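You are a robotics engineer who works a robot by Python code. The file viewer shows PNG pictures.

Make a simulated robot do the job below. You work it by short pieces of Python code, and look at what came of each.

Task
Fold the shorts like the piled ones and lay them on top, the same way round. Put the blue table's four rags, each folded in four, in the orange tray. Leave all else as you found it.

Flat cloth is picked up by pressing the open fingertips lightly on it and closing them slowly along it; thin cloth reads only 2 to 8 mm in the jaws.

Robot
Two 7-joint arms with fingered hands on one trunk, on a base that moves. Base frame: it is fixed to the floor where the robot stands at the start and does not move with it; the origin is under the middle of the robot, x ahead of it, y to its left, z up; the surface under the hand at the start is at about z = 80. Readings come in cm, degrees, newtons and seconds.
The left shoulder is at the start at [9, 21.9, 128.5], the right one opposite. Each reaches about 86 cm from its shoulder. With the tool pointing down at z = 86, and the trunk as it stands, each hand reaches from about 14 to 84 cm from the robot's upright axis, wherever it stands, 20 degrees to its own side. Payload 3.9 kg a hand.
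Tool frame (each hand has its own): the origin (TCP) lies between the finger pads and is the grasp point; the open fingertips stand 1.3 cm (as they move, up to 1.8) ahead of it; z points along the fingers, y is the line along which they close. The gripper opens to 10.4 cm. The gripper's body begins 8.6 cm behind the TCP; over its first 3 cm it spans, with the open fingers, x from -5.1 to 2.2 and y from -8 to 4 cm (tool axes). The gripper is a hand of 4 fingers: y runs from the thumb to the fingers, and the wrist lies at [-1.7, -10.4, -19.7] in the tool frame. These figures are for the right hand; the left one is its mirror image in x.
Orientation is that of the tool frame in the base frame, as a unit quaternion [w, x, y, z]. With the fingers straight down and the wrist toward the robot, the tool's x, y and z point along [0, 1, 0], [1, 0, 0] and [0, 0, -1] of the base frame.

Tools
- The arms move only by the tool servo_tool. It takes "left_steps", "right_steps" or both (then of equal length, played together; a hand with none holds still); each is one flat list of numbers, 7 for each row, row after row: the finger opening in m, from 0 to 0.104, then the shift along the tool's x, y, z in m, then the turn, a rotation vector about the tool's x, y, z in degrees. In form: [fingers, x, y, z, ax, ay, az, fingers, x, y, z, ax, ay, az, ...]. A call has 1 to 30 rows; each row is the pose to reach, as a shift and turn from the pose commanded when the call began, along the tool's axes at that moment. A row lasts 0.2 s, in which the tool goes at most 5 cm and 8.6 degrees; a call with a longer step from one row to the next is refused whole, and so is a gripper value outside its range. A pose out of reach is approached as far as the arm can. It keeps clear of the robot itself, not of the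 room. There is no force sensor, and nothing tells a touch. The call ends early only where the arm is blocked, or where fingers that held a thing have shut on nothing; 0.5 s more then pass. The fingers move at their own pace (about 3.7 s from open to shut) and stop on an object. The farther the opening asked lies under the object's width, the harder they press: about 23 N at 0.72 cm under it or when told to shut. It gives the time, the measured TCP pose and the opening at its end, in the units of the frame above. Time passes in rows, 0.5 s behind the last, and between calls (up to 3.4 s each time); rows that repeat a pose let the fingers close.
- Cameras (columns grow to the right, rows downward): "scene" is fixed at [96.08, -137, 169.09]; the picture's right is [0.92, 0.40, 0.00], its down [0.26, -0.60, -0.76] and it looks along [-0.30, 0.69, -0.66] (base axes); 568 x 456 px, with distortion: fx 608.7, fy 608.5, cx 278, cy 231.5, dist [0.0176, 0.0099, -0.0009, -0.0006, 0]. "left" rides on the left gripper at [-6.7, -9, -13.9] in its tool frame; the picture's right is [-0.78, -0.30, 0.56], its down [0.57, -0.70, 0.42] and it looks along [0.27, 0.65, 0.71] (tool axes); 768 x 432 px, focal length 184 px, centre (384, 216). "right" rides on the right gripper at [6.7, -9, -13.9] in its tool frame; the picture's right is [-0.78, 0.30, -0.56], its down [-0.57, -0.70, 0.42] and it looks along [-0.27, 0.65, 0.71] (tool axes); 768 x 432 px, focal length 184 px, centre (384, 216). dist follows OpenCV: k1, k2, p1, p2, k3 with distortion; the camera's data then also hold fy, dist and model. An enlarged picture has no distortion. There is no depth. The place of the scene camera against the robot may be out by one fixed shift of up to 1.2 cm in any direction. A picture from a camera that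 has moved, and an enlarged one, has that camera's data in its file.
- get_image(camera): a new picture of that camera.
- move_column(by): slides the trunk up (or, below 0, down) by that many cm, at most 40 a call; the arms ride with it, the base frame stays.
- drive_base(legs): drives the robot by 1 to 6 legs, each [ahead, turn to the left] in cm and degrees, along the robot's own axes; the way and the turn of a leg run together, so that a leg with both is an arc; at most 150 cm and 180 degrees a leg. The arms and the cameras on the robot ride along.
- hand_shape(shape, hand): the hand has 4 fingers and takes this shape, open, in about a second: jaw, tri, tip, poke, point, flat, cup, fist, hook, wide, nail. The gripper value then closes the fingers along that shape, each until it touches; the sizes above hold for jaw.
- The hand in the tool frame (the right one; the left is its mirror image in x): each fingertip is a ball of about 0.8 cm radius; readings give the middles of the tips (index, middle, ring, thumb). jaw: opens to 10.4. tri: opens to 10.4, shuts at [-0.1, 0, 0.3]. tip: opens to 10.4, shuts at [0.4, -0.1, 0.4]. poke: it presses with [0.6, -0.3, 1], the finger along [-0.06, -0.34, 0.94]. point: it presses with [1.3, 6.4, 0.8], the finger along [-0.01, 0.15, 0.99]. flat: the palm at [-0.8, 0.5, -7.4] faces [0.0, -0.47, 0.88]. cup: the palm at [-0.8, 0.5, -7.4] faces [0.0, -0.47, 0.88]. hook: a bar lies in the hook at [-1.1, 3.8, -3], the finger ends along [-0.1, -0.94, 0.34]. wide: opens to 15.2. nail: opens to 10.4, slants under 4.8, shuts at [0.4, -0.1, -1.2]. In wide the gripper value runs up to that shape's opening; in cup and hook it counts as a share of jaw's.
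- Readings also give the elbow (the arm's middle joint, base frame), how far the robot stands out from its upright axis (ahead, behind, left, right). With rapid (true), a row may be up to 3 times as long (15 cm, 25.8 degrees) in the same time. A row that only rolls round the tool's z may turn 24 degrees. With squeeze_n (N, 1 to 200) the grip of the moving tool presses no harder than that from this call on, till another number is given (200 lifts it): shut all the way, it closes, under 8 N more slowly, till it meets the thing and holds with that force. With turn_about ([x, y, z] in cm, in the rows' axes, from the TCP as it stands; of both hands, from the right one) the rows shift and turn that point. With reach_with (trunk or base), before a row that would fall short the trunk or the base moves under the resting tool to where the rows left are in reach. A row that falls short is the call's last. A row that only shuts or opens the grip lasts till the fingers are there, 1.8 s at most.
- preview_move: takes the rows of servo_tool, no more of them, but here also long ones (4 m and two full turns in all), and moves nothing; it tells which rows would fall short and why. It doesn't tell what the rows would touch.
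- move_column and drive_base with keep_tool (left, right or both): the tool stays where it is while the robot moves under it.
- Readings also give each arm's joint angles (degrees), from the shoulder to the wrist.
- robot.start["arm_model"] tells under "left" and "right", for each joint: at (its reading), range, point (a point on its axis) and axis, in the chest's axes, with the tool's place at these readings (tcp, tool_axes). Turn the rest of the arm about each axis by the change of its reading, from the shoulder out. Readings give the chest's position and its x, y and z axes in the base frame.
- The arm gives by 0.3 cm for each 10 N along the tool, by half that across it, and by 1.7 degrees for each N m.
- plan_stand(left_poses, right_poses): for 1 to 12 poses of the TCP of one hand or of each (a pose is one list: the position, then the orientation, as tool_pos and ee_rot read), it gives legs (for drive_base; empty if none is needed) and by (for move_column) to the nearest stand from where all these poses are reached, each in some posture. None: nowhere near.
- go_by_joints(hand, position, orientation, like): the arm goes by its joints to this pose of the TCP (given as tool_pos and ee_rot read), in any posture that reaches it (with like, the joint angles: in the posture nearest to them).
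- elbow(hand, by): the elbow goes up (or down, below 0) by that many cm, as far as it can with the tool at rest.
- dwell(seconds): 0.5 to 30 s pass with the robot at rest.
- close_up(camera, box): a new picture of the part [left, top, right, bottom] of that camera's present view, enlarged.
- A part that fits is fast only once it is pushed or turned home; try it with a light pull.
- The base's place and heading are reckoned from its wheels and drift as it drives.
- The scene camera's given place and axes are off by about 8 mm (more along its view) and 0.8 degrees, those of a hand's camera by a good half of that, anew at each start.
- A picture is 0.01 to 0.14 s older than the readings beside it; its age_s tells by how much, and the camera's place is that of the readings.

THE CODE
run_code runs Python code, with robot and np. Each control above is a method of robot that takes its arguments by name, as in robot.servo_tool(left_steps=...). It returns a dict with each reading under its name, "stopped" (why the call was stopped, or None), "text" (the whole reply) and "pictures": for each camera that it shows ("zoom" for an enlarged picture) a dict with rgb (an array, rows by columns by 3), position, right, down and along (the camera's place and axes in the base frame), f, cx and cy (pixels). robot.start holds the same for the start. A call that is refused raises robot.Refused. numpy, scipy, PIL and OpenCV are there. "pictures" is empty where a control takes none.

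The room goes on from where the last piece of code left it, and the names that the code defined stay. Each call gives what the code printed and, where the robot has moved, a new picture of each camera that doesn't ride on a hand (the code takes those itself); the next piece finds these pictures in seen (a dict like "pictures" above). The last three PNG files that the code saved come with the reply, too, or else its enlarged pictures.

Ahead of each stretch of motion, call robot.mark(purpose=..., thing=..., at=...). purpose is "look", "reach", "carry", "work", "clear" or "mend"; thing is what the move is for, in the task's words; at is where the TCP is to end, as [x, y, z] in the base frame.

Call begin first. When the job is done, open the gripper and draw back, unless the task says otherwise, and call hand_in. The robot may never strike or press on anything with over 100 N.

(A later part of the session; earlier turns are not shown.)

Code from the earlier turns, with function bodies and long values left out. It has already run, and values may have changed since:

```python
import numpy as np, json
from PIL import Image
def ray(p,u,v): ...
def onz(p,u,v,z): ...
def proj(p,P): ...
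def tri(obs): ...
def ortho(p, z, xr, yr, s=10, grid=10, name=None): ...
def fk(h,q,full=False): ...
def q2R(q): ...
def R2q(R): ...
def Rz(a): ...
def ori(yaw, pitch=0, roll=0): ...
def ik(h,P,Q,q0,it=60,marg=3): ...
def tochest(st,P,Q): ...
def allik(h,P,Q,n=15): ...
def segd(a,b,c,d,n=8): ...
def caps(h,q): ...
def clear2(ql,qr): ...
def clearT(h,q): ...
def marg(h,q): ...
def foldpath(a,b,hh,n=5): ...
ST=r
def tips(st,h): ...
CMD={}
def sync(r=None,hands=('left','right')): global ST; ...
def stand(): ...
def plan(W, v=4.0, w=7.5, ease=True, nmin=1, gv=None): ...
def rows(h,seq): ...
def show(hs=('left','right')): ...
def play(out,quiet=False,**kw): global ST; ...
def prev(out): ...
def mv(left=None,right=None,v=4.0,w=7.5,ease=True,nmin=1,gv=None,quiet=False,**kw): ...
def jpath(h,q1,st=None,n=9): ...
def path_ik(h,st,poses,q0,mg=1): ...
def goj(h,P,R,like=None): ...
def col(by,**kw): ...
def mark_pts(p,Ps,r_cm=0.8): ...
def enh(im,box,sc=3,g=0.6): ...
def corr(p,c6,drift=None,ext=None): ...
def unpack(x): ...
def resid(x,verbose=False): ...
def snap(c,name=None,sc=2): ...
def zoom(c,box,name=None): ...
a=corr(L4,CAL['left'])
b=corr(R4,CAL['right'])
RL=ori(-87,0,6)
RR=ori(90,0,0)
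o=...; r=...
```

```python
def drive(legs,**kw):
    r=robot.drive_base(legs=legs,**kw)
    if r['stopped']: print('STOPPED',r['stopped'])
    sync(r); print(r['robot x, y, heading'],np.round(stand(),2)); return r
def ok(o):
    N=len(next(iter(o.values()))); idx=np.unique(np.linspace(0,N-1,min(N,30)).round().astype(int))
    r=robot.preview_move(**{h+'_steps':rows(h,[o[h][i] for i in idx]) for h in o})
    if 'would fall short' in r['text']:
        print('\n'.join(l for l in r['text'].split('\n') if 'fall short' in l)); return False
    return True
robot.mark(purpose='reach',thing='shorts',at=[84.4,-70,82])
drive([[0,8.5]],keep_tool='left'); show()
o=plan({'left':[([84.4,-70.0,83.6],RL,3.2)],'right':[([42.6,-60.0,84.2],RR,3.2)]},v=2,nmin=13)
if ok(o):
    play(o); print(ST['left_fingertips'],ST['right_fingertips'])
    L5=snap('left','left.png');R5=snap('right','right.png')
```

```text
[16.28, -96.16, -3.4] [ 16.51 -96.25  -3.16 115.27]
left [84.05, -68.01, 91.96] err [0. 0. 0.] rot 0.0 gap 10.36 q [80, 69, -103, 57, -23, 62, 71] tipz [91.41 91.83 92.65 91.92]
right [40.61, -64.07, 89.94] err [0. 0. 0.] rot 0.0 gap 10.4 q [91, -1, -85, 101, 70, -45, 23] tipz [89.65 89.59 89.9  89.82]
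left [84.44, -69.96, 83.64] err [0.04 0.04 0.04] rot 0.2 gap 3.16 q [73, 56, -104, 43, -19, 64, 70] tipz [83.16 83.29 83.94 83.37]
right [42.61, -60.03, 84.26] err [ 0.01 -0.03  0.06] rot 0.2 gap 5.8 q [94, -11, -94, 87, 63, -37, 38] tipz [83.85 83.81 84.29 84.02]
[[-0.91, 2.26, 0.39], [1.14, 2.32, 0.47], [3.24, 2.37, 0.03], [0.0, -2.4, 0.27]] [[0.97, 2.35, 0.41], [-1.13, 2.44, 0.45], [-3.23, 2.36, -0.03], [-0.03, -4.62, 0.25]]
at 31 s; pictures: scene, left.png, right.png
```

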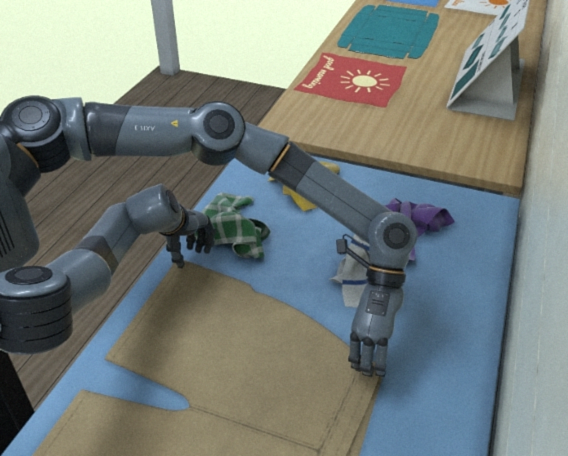

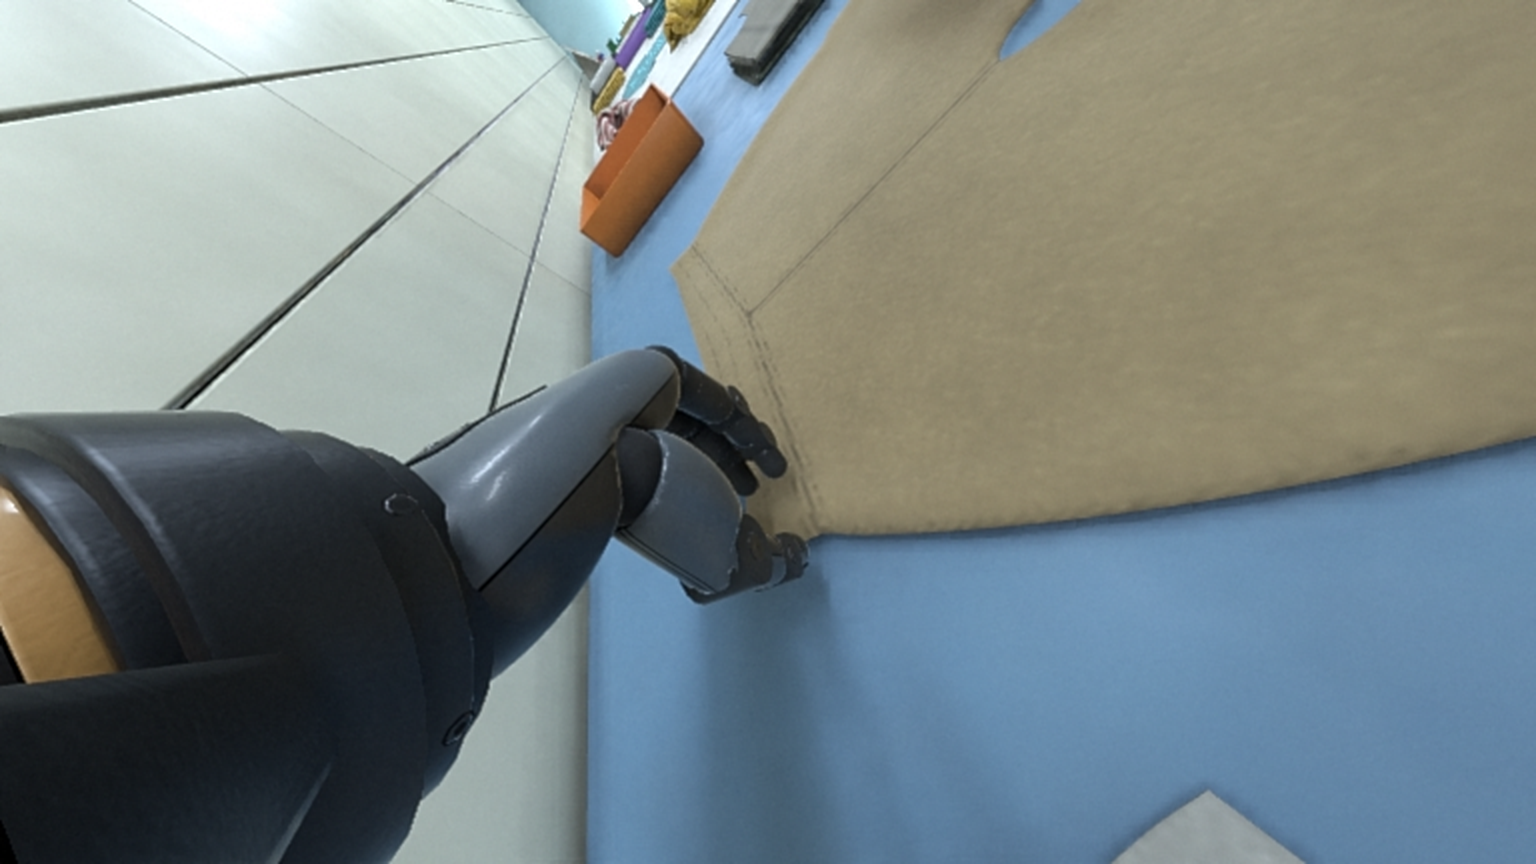

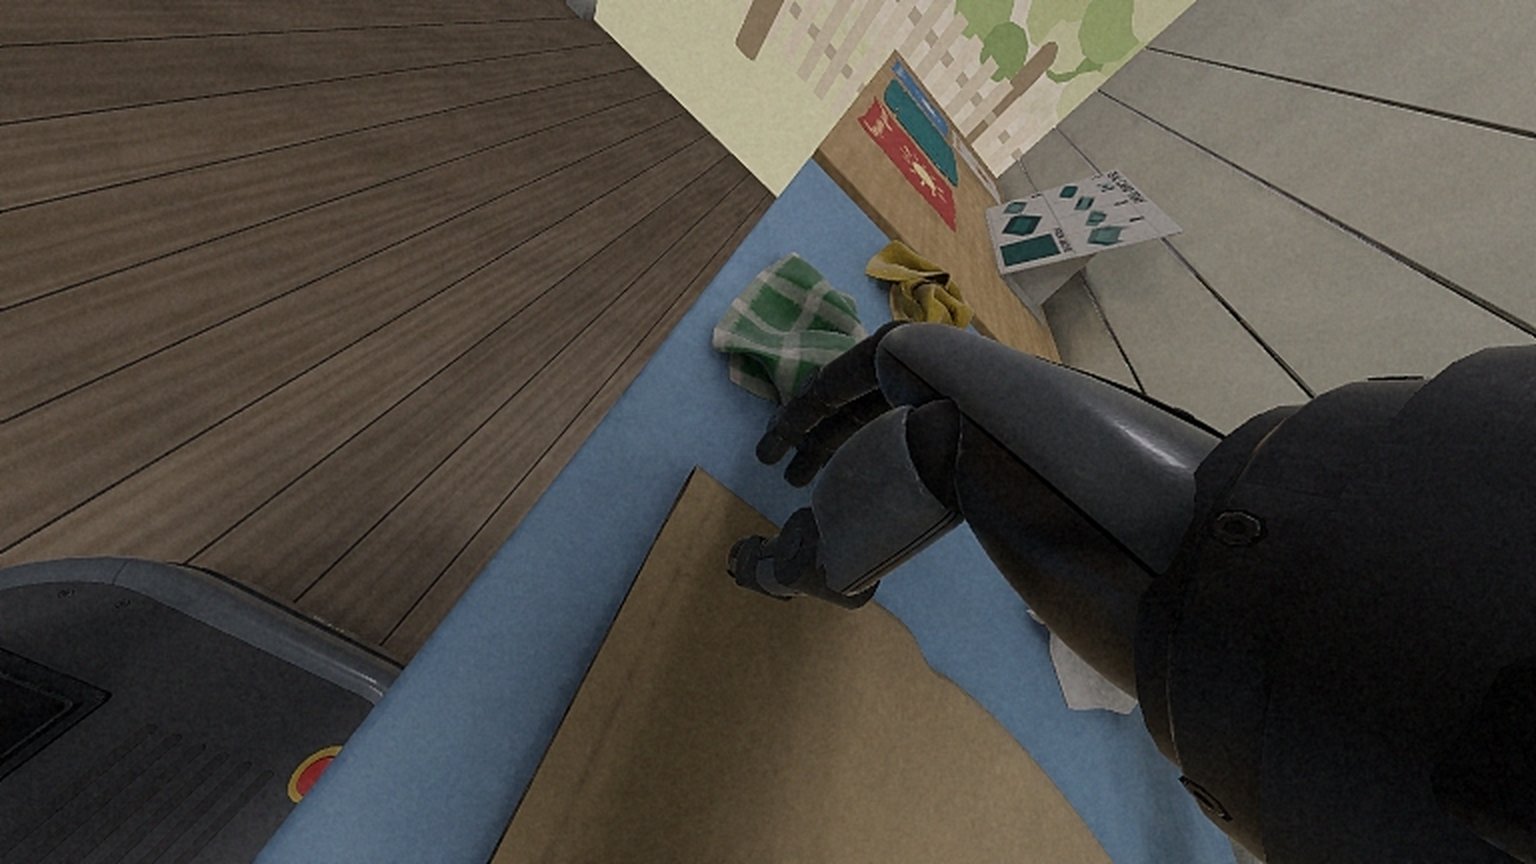

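```python
def nowtips(h):
    r=robot.preview_move(**{h+'_steps':[CMD[h][2]/100,0,0,0,0,0,0]})
    return np.array(r[h+' fingertips at the last pose, as now bent (base frame)'])
print(nowtips('left'),nowtips('right'))
print(onz(R5,696/2,466/2,80.6),onz(R5,696/2,466/2,81.4),tri([(R5,696/2,466/2),(b,690/2,395/2)]))
print(onz(L5,820/2,535/2,80.6),tri([(L5,750/2,314/2),(a,801/2,346/2)]))
za=zoom('scene',[330,320,410,400]); zb=zoom('scene',[150,220,230,300])
Image.fromarray(np.hstack([mark_pts(za,nowtips('left')),mark_pts(zb,nowtips('right'))])).save('z1.png')
zc=zoom('left',[340,200,460,310]); zd=zoom('right',[310,200,430,310])
Image.fromarray(np.hstack([mark_pts(zc,nowtips('left')),mark_pts(zd,nowtips('right'))])).save('z2.png')
```

```text
[[ 83.7 -72.5  83.2]
 [ 85.7 -72.2  83.4]
 [ 87.7 -72.2  84. ]
 [ 84.3 -67.5  83.3]] [[ 41.7 -57.6  83.8]
 [ 43.7 -57.7  83.8]
 [ 45.8 -57.6  84.2]
 [ 42.6 -63.   83.9]]
[ 39.48146879 -58.50624539  80.6       ] [ 39.32732712 -58.98981675  81.4       ] (array([ 39.36458963, -59.00337943,  81.52937752]), [0.07866100396929271, 0.07866100396929675])
[ 83.89572548 -68.77663352  80.6       ] (array([ 82.5815224 , -89.06620197,  80.27519872]), [0.0607033681822898, 0.060703368182299246])
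at 31 s; pictures: scene, z1.png, z2.png
```

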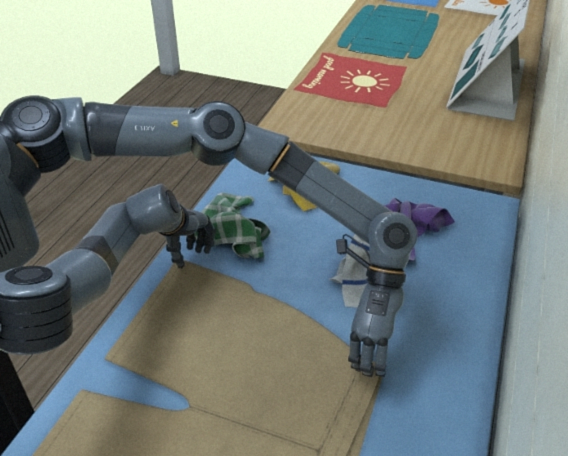

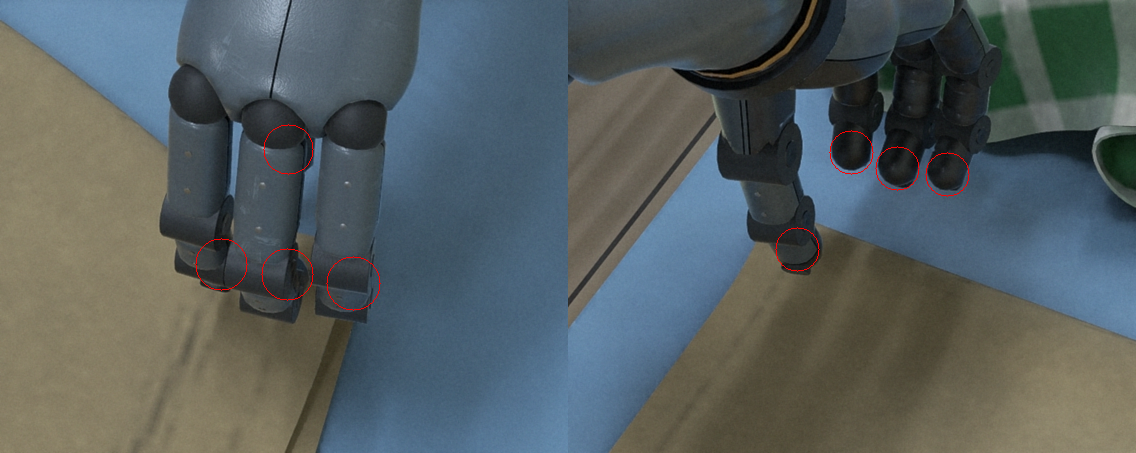

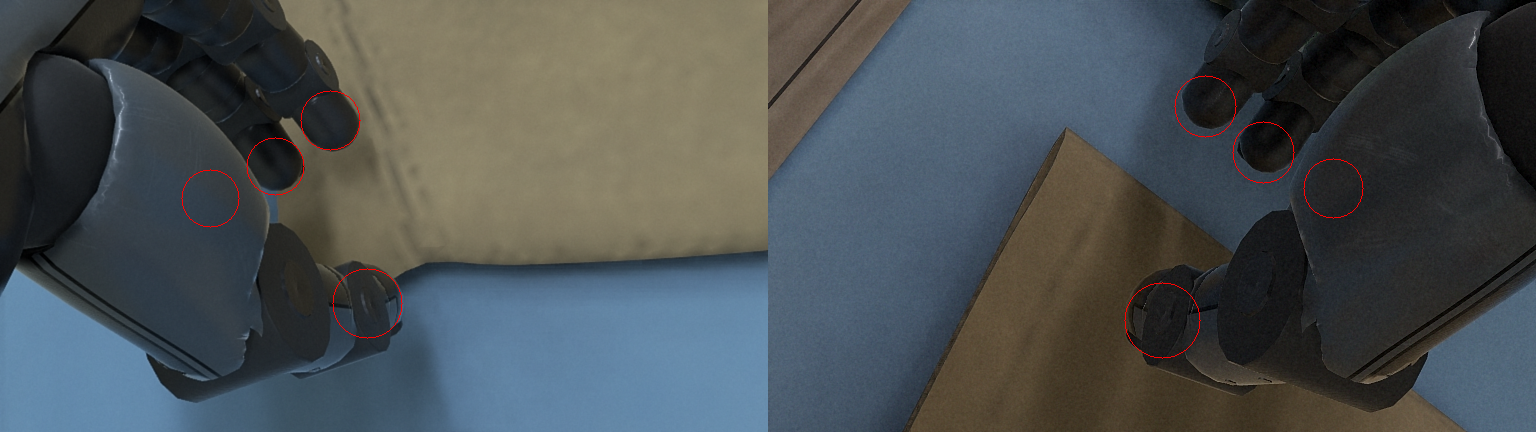

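```python
mv(left=[([84.2,-70.1,81.4],None,None)],right=[([42.3,-60.2,81.7],None,None)],v=0.8)
print(ST['left_fingertips'],ST['right_fingertips'])
```

```text
left [84.28, -70.15, 81.76] err [ 0.08 -0.05  0.36] rot 0.2 gap 3.04 q [71, 54, -104, 42, -19, 63, 68] tipz [81.25 81.42 82.07 81.51]
right [42.3, -60.2, 81.8] err [0.  0.  0.1] rot 0.3 gap 3.0 q [88, -12, -95, 85, 58, -38, 37] tipz [81.39 81.35 81.83 81.48]
[[-0.93, 2.24, 0.42], [1.14, 2.32, 0.47], [3.24, 2.37, 0.03], [-0.04, -2.51, 0.24]] [[0.97, 2.35, 0.41], [-1.13, 2.44, 0.45], [-3.23, 2.36, -0.03], [-0.07, -2.48, 0.32]]
at 32 s; pictures: scene
```

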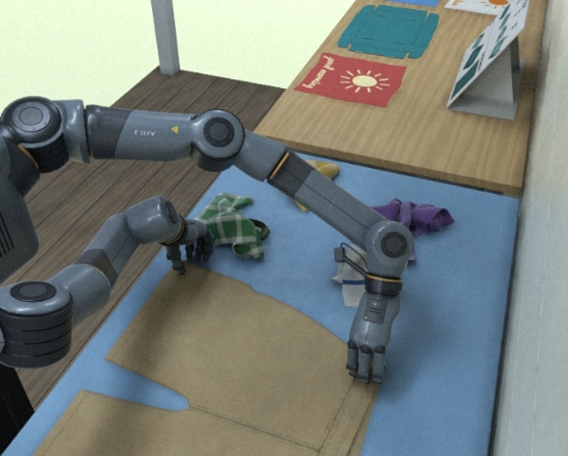

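```python
print(nowtips('left'),nowtips('right'))
def look2(name='z2.png'):
    global zc,zd
    zc=zoom('left',[340,200,460,310]); zd=zoom('right',[310,200,430,310])
    im=np.hstack([zc['rgb'],zd['rgb']]).astype(float); im=(255*(im/255)**0.7).astype(np.uint8)
    Image.fromarray(im).save(name)
za=zoom('scene',[330,330,410,410]); zb=zoom('scene',[150,225,230,305])
Image.fromarray(np.hstack([za['rgb'],zb['rgb']])).save('z1.png'); look2()
```

```text
[[ 83.5 -72.5  81. ]
 [ 85.5 -72.3  81.2]
 [ 87.5 -72.3  81.8]
 [ 84.1 -67.6  81.1]] [[ 41.4 -57.8  81.3]
 [ 43.4 -57.8  81.3]
 [ 45.5 -57.8  81.7]
 [ 42.4 -62.7  81.4]]
at 32 s; pictures: scene, z1.png, z2.png
```

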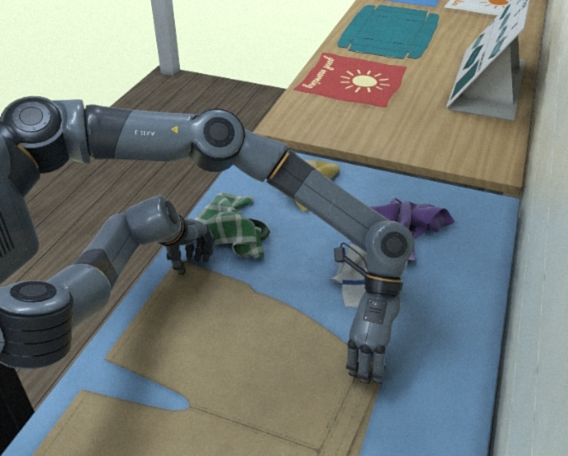

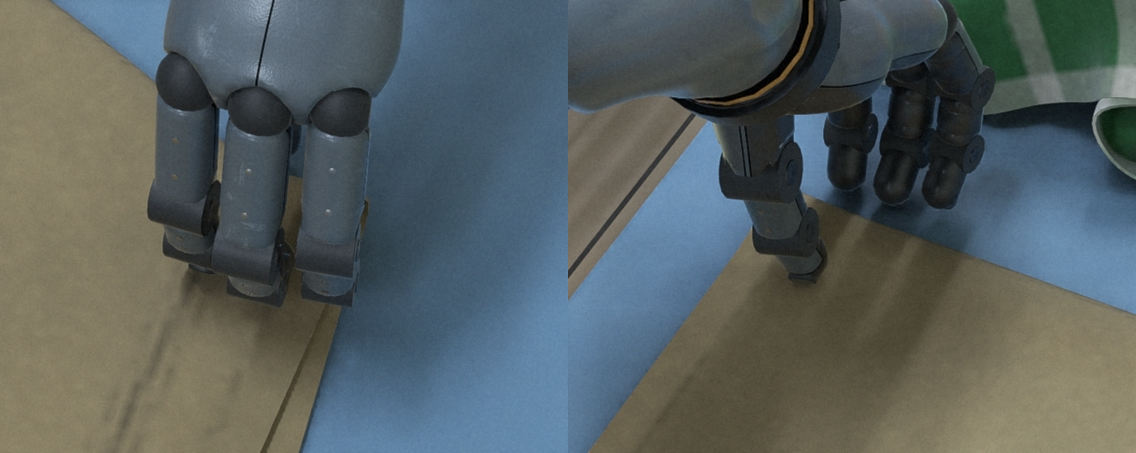

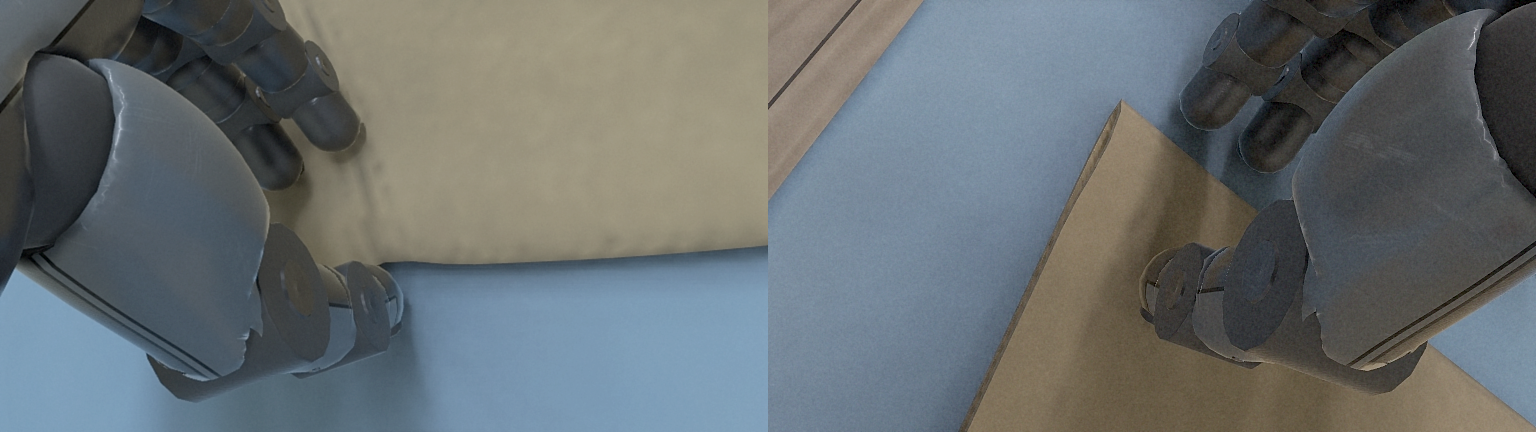

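```python
robot.mark(purpose='reach',thing='shorts',at=[84.2,-71.5,81.2])
mv(left=[([84.2,-70.1,81.15],None,3.2),([84.2,-71.6,81.15],None,0),(None,None,0)],right=[([42.3,-60.2,81.2],None,3.2),([42.3,-61.7,81.2],None,0),(None,None,0)],v=0.25,gv=0.4,ease=False)
print(ST['left_fingertips'],ST['right_fingertips'])
za=zoom('scene',[330,330,410,410]); zb=zoom('scene',[150,225,230,305])
Image.fromarray(np.hstack([za['rgb'],zb['rgb']])).save('z1.png'); look2()
```

```text
left [84.2, -71.5, 81.67] err [0.   0.1  0.52] rot 0.1 gap 0.76 q [71, 54, -104, 43, -19, 61, 70] tipz [81.31 81.48 81.99 81.73]
right [42.14, -61.5, 81.72] err [-0.16  0.2   0.52] rot 0.4 gap 0.48 q [87, -10, -96, 89, 56, -38, 39] tipz [81.36 81.43 81.68 81.7 ]
[[-0.76, 1.24, 0.28], [1.11, 1.01, 0.31], [2.99, 0.65, 0.0], [-0.11, -0.14, -0.07]] [[0.77, 0.95, 0.37], [-1.05, 0.86, 0.3], [-3.03, 0.62, 0.04], [0.0, -0.52, 0.02]]
at 35 s; pictures: scene, z1.png, z2.png
```

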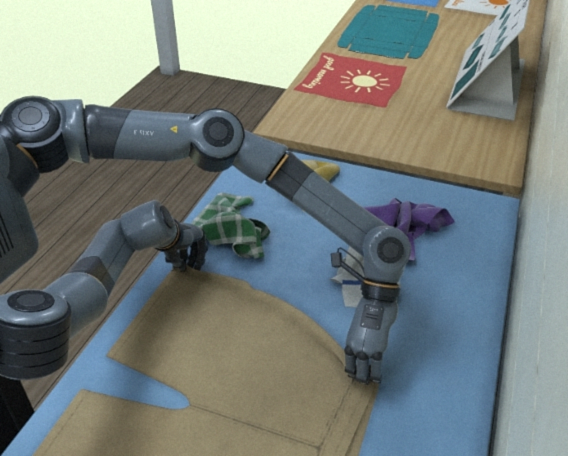

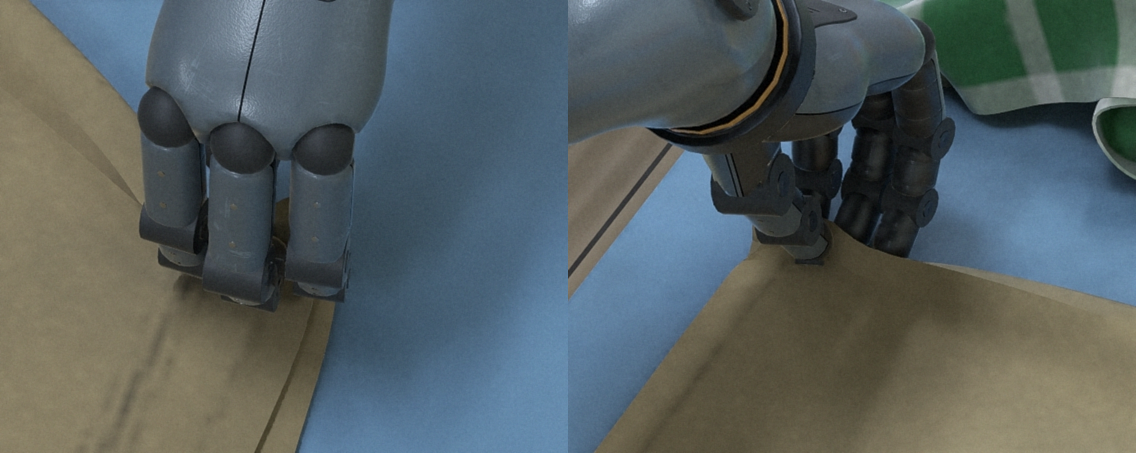

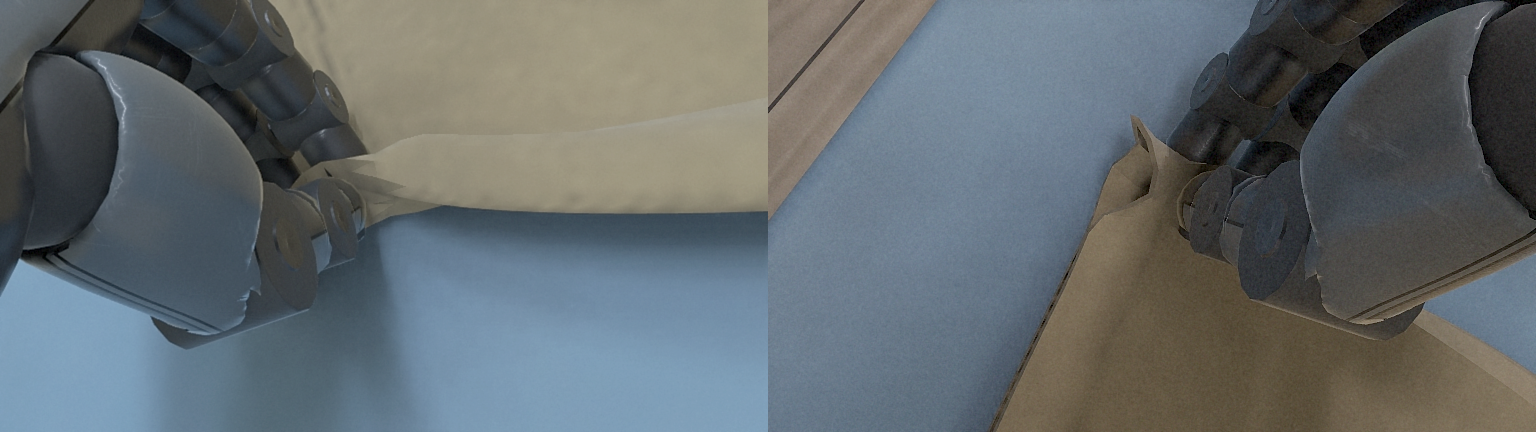

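```python
robot.mark(purpose='work',thing='shorts',at=[85.7,-103.5,84.5])
def arc(a,b,h,ths):
    a=np.array(a,float);b=np.array(b,float)
    return [a+(b-a)*(1-np.cos(np.radians(t)))/2+[0,0,h*np.sin(np.radians(t))] for t in ths]
ths=[20,45,70,95,120,145,165]
PL=arc([84.2,-71.6,81.7],[85.8,-104.3,82.6],11.5,ths); PR=arc([42.3,-61.7,81.7],[45.0,-118.2,82.6],16,ths)
WL=[(p,ori(-87,-8*(t/165)**2,6+16*t/165),0) for p,t in zip(PL,ths)]
WR=[(p,ori(90+3*t/165,22*t/165,14*np.sin(np.radians(t))),0) for p,t in zip(PR,ths)]
o=plan({'left':WL,'right':WR},v=2.8); print(len(o['left']))
if ok(o):
    play(o); L6=snap('left','left.png');R6=snap('right','right.png')
```

```text
26
right hand would fall short: row 17, 18, 19 (row 17: joint 4, 5 at its end (1 is at the shoulder); short by 1.0 cm and 0.0 degrees; another posture of the arm reaches the last pose; with reach_with the robot looks for a place from which the rows are in reach)
at 35 s; pictures: scene
```

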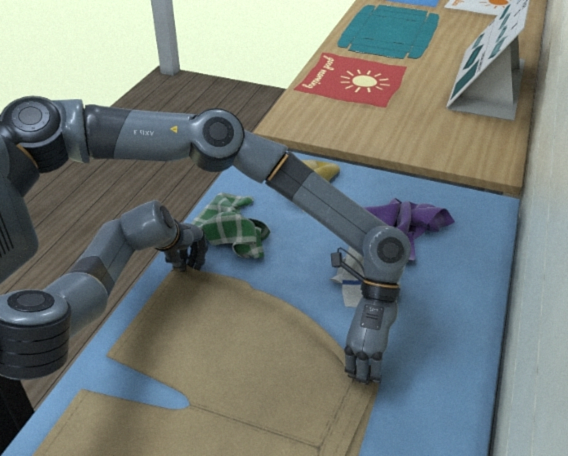

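```python
good=None
for hh,rl,yw,pe in [(14,22,0,20),(14,25,-10,20),(13,28,0,15),(14,20,-20,20),(12,30,-15,15),(14,30,10,20)]:
    PR=arc([42.3,-61.7,81.7],[45.0,-118.2,82.6],hh,ths)
    bump=[0.1,0.4,0.85,1,1,0.8,0.5]
    WR=[(p,ori(90+3*t/165+yw*b_,pe*t/165,rl*b_),0) for p,t,b_ in zip(PR,ths,bump)]
    o=plan({'left':WL,'right':WR},v=2.8); print(hh,rl,yw,pe,len(o['left']))
    if ok(o): good=o;break
if good:
    play(o); L6=snap('left','left.png');R6=snap('right','right.png')
```

```text
14 22 0 20 26
left [85.84, -103.76, 85.62] err [ 0.07 -0.02  0.06] rot 0.3 gap 0.56 q [92, 27, -114, 52, -37, 31, 105] tipz [84.72 85.61 86.63 85.63]
right [44.89, -117.27, 86.22] err [-0.06 -0.03  0.01] rot 0.3 gap 0.44 q [40, 102, -62, 132, 152, -54, -89] tipz [86.34 86.04 85.82 86.1 ]
at 41 s; pictures: scene, left.png, right.png
```

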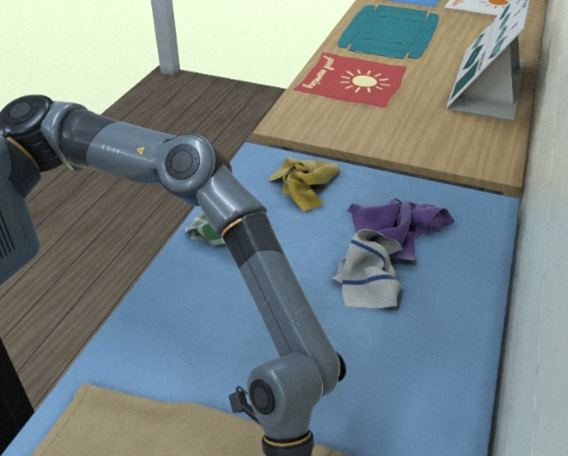

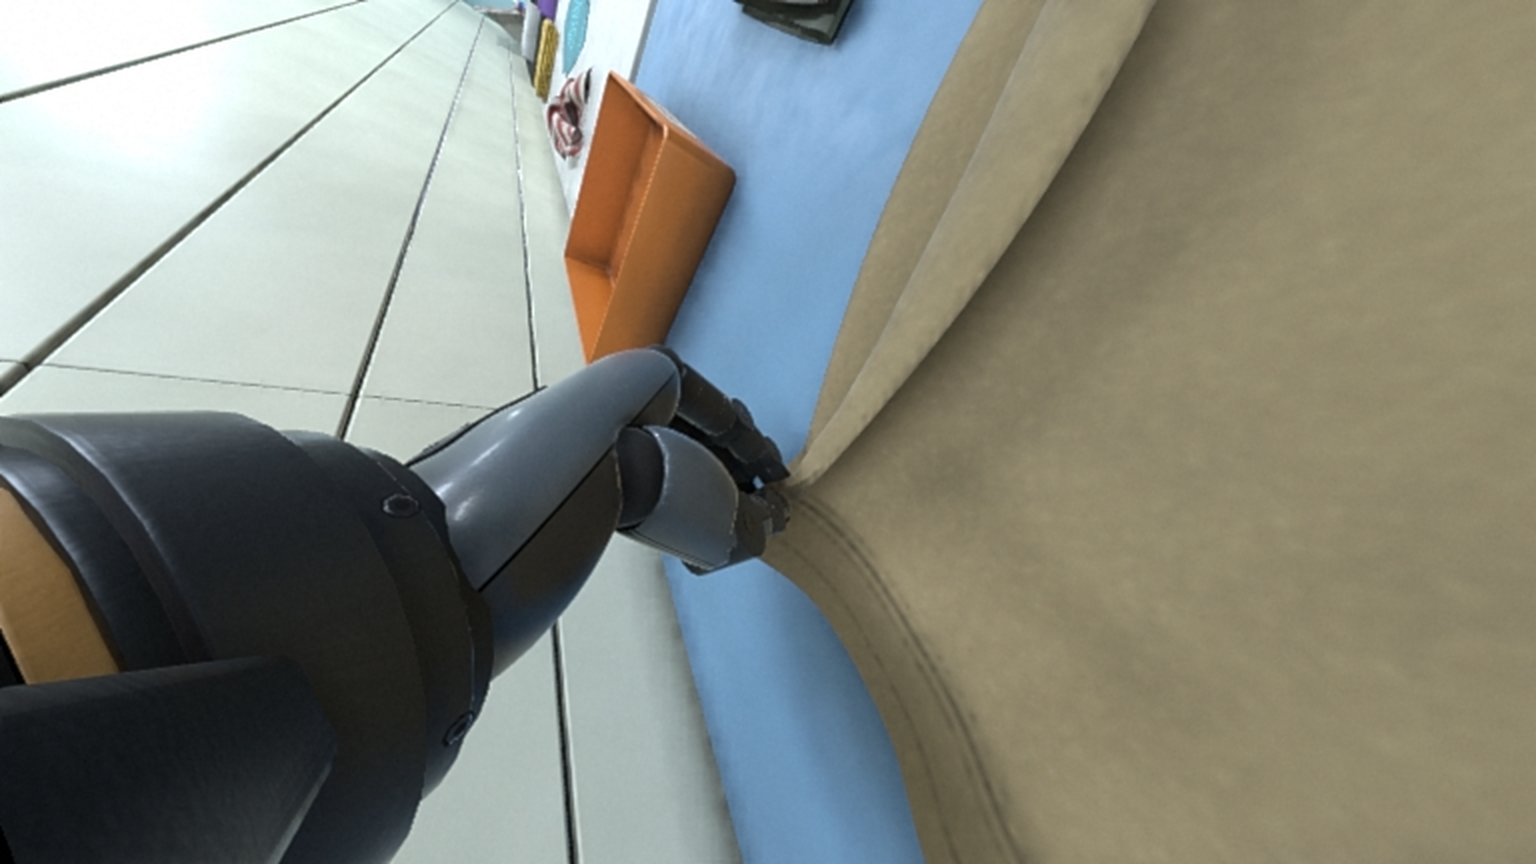

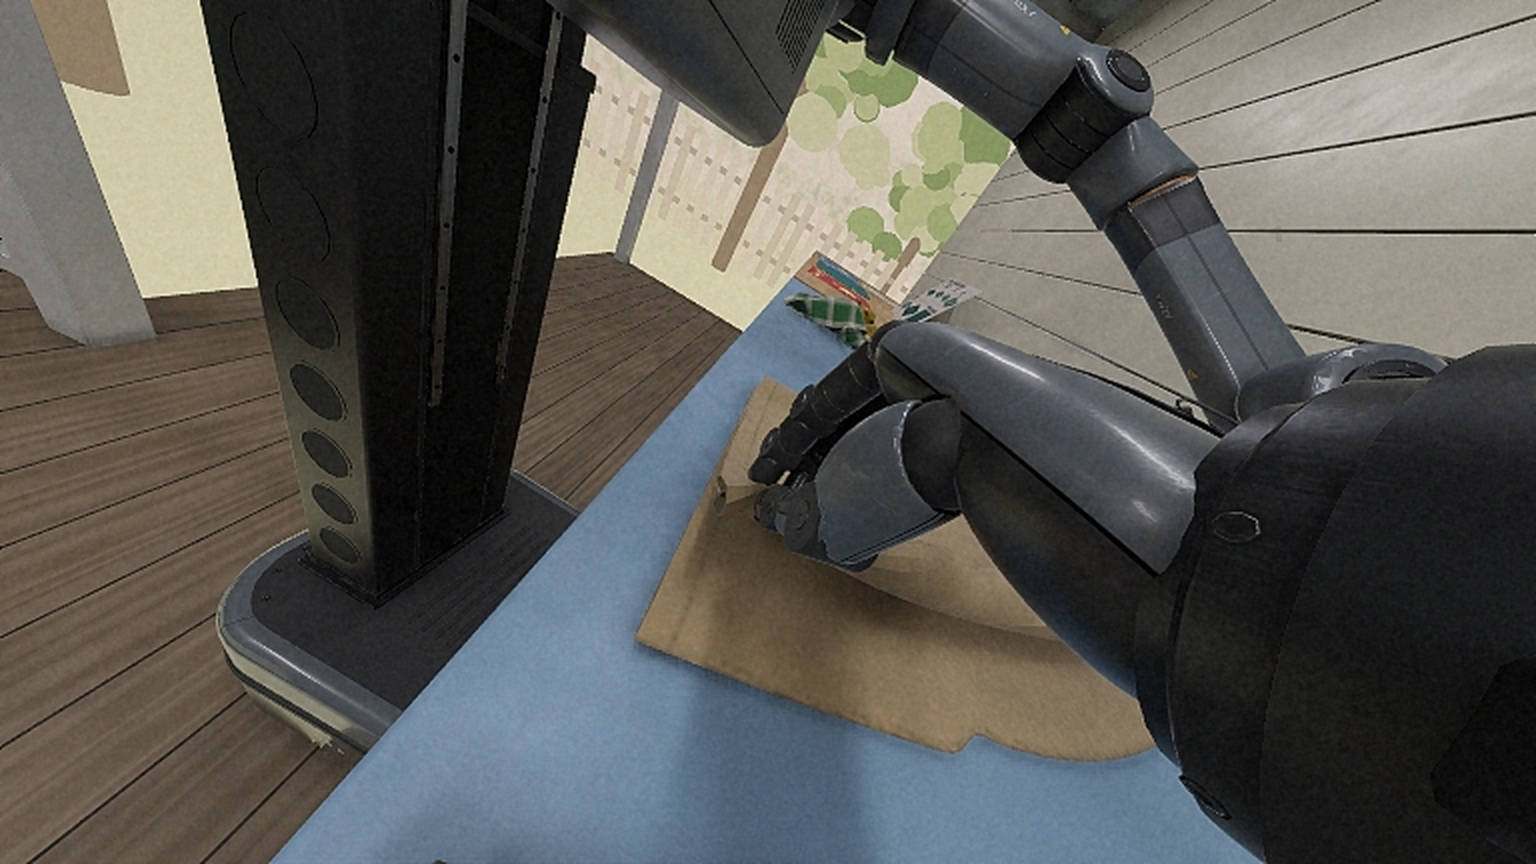

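```python
S6=snap('scene')
Image.fromarray(np.hstack([ortho(S6,81,(30,95),(-130,-75),s=9,grid=5),ortho(L6,81,(30,95),(-130,-75),s=9,grid=5),ortho(R6,81,(30,95),(-130,-75),s=9,grid=5)])).save('o1.png')
look2()
z=zoom('scene',[0,356,360,456],'z1.png')
```

```text
at 41 s; pictures: o1.png, z2.png, z1.png
```

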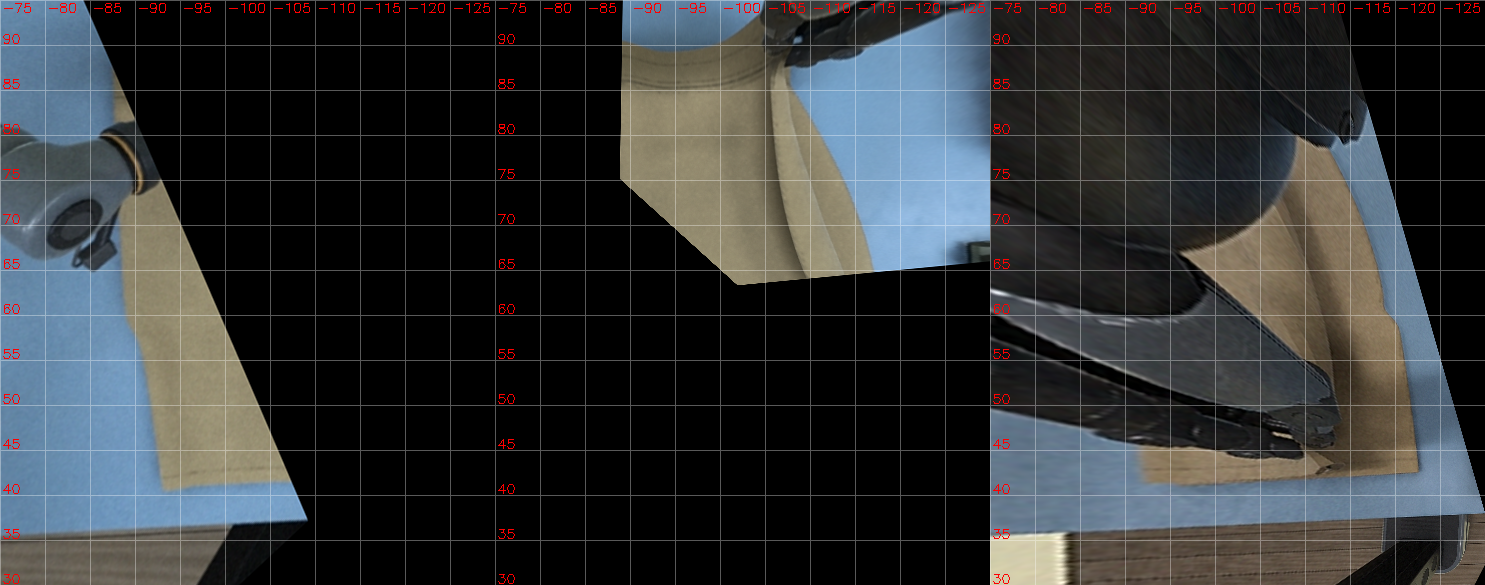

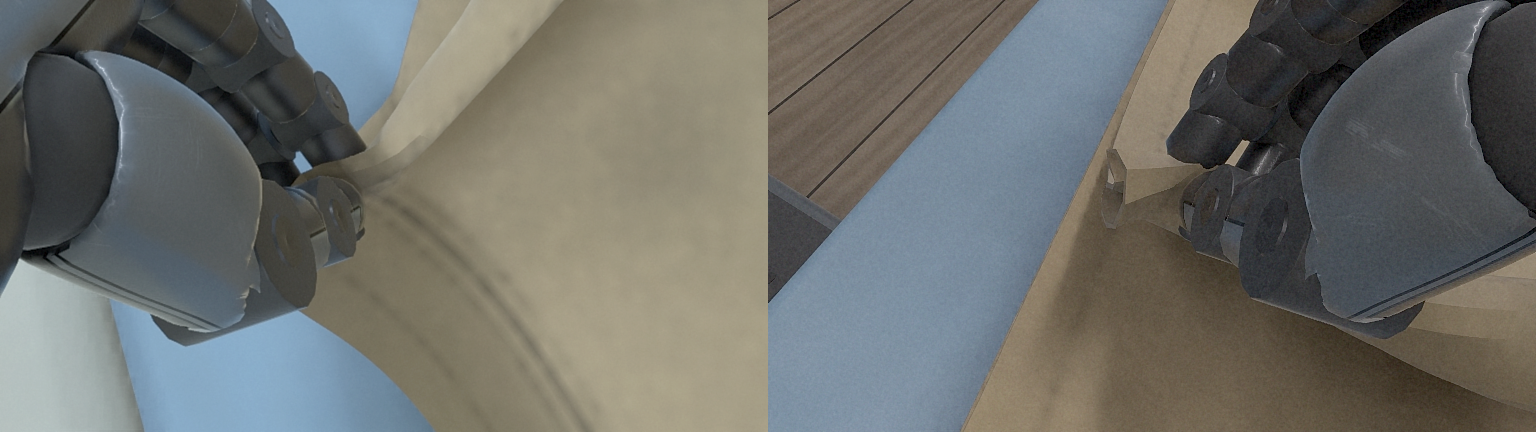

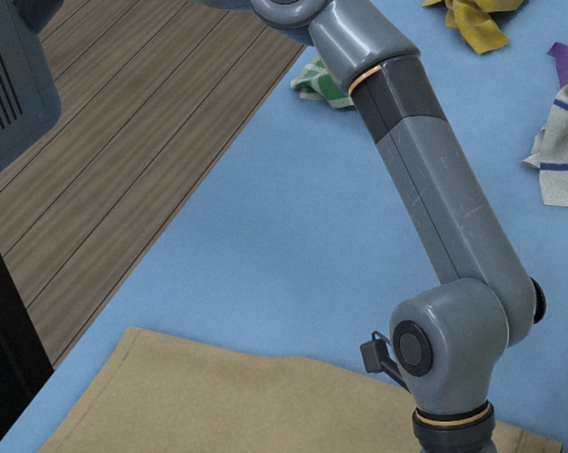

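```python
mv(left=[([85.9,-107.0,85.2],None,0),([85.9,-106.2,83.0],ori(-87,-12,22),0)],right=[([45.1,-121.0,85.6],ori(93,22,6),0),([45.1,-120.2,82.8],ori(93,25,2),0)],v=1.3)
L6=snap('left','left.png');R6=snap('right','right.png');S6=snap('scene')
def three(xr,yr,z=81,s=9,grid=5,name='o1.png',ps=None):
    Image.fromarray(np.hstack([ortho(p,z,xr,yr,s=s,grid=grid) for p in (ps or [S6,L6,R6])])).save(name)
three((30,95),(-130,-75))
```

```text
left [85.9, -106.31, 83.07] err [ 0.   -0.11  0.07] rot 0.1 gap 0.56 q [91, 17, -117, 41, -37, 34, 108] tipz [82.1  82.99 84.03 83.09]
right [45.05, -120.27, 82.85] err [-0.05 -0.07  0.05] rot 0.1 gap 0.44 q [33, 103, -65, 125, 161, -53, -111] tipz [82.94 82.91 82.93 82.7 ]
at 44 s; pictures: scene, left.png, right.png, o1.png
```

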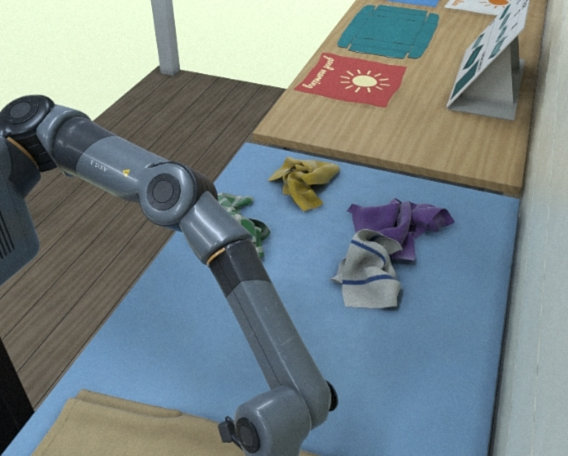

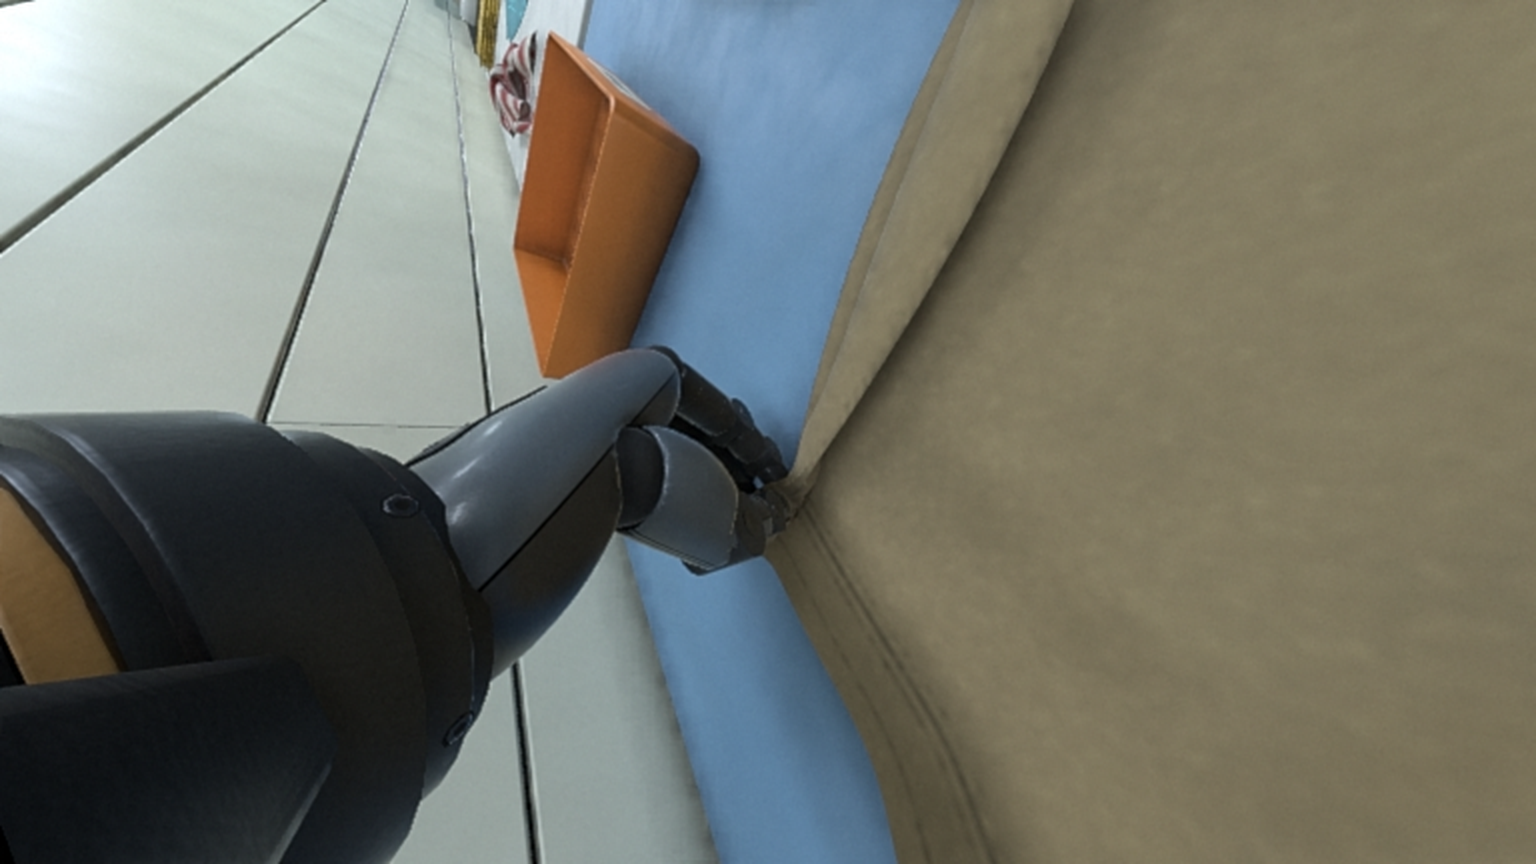

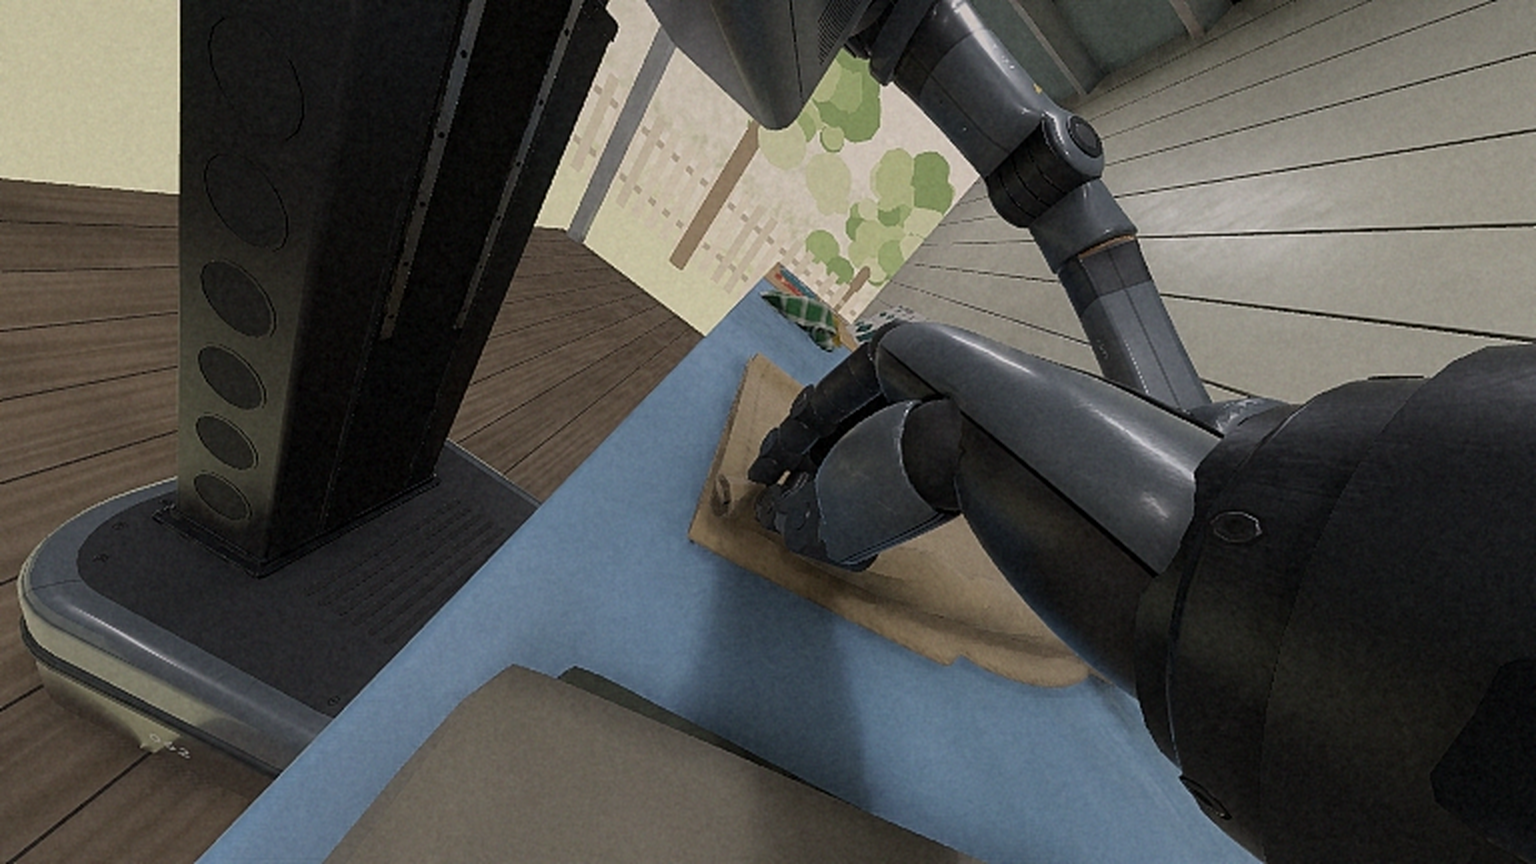

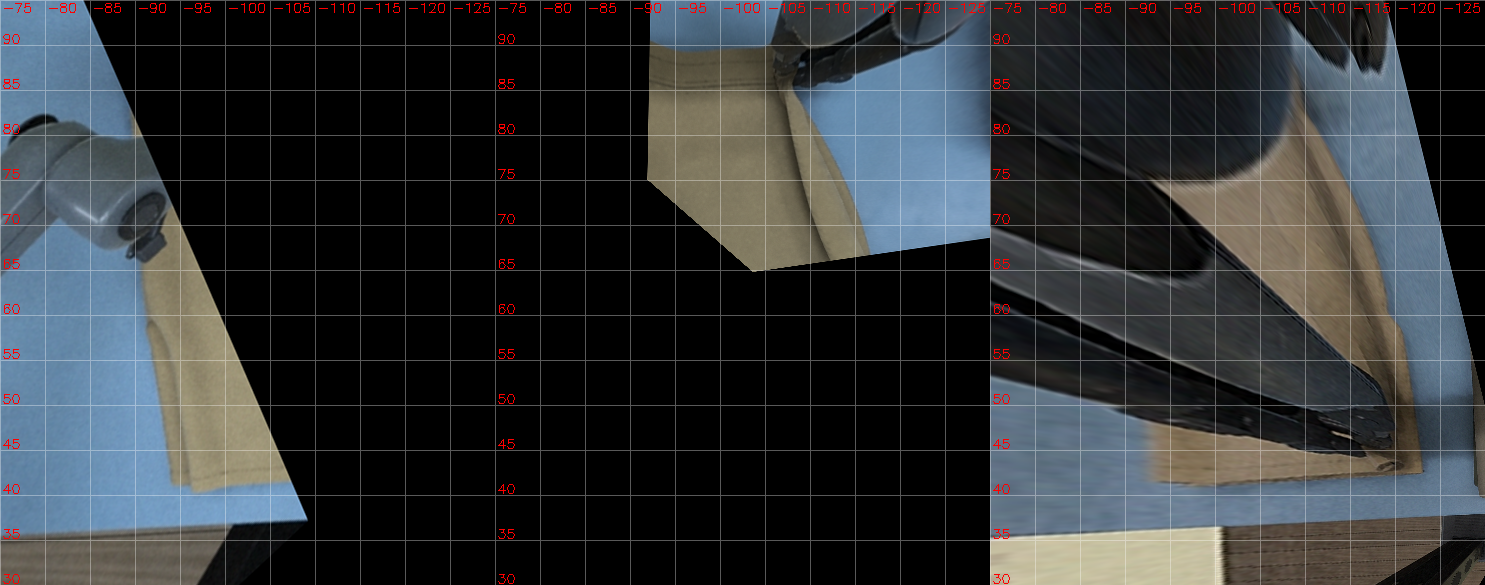

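```python
robot.mark(purpose='clear',thing='shorts',at=[85.5,-106.5,89])
mv(left=[([85.9,-106.2,83.3],None,3.0),([85.5,-106.5,89],ori(-80,-5,18),3.4)],right=[([45.1,-120.4,83.1],None,3.0),([46,-121,89],ori(85,20,2),3.4)],v=2,gv=0.5)
o=plan({'left':[([84,-92,92],ori(-45,0,8),3.4),([84,-89,91],ori(-15,0,0),3.4)],'right':[([62,-118,93],ori(45,8,2),3.4),([82,-110,92],ori(15,0,4),3.4)]})
print(ok(o))
L6=snap('left','left.png');R6=snap('right','right.png');S6=snap('scene')
```

```text
left [85.51, -106.59, 89.1] err [ 0.01 -0.09  0.1 ] rot 0.2 gap 3.36 q [97, 25, -115, 51, -35, 32, 118] tipz [88.24 88.79 89.9  89.07]
right [45.9, -121.0, 89.02] err [-0.1   0.    0.02] rot 0.2 gap 3.2 q [48, 117, -72, 135, 165, -49, -102] tipz [89.42 89.49 89.77 87.85]
left hand would fall short: row 13 (row 13: joint 5, 7 at its end (1 is at the shoulder); short by 0.3 cm and 5.0 degrees; another posture of the arm reaches the last pose; with reach_with the robot looks for a place from which the rows are in reach)
False
at 47 s; pictures: scene, left.png, right.png
```

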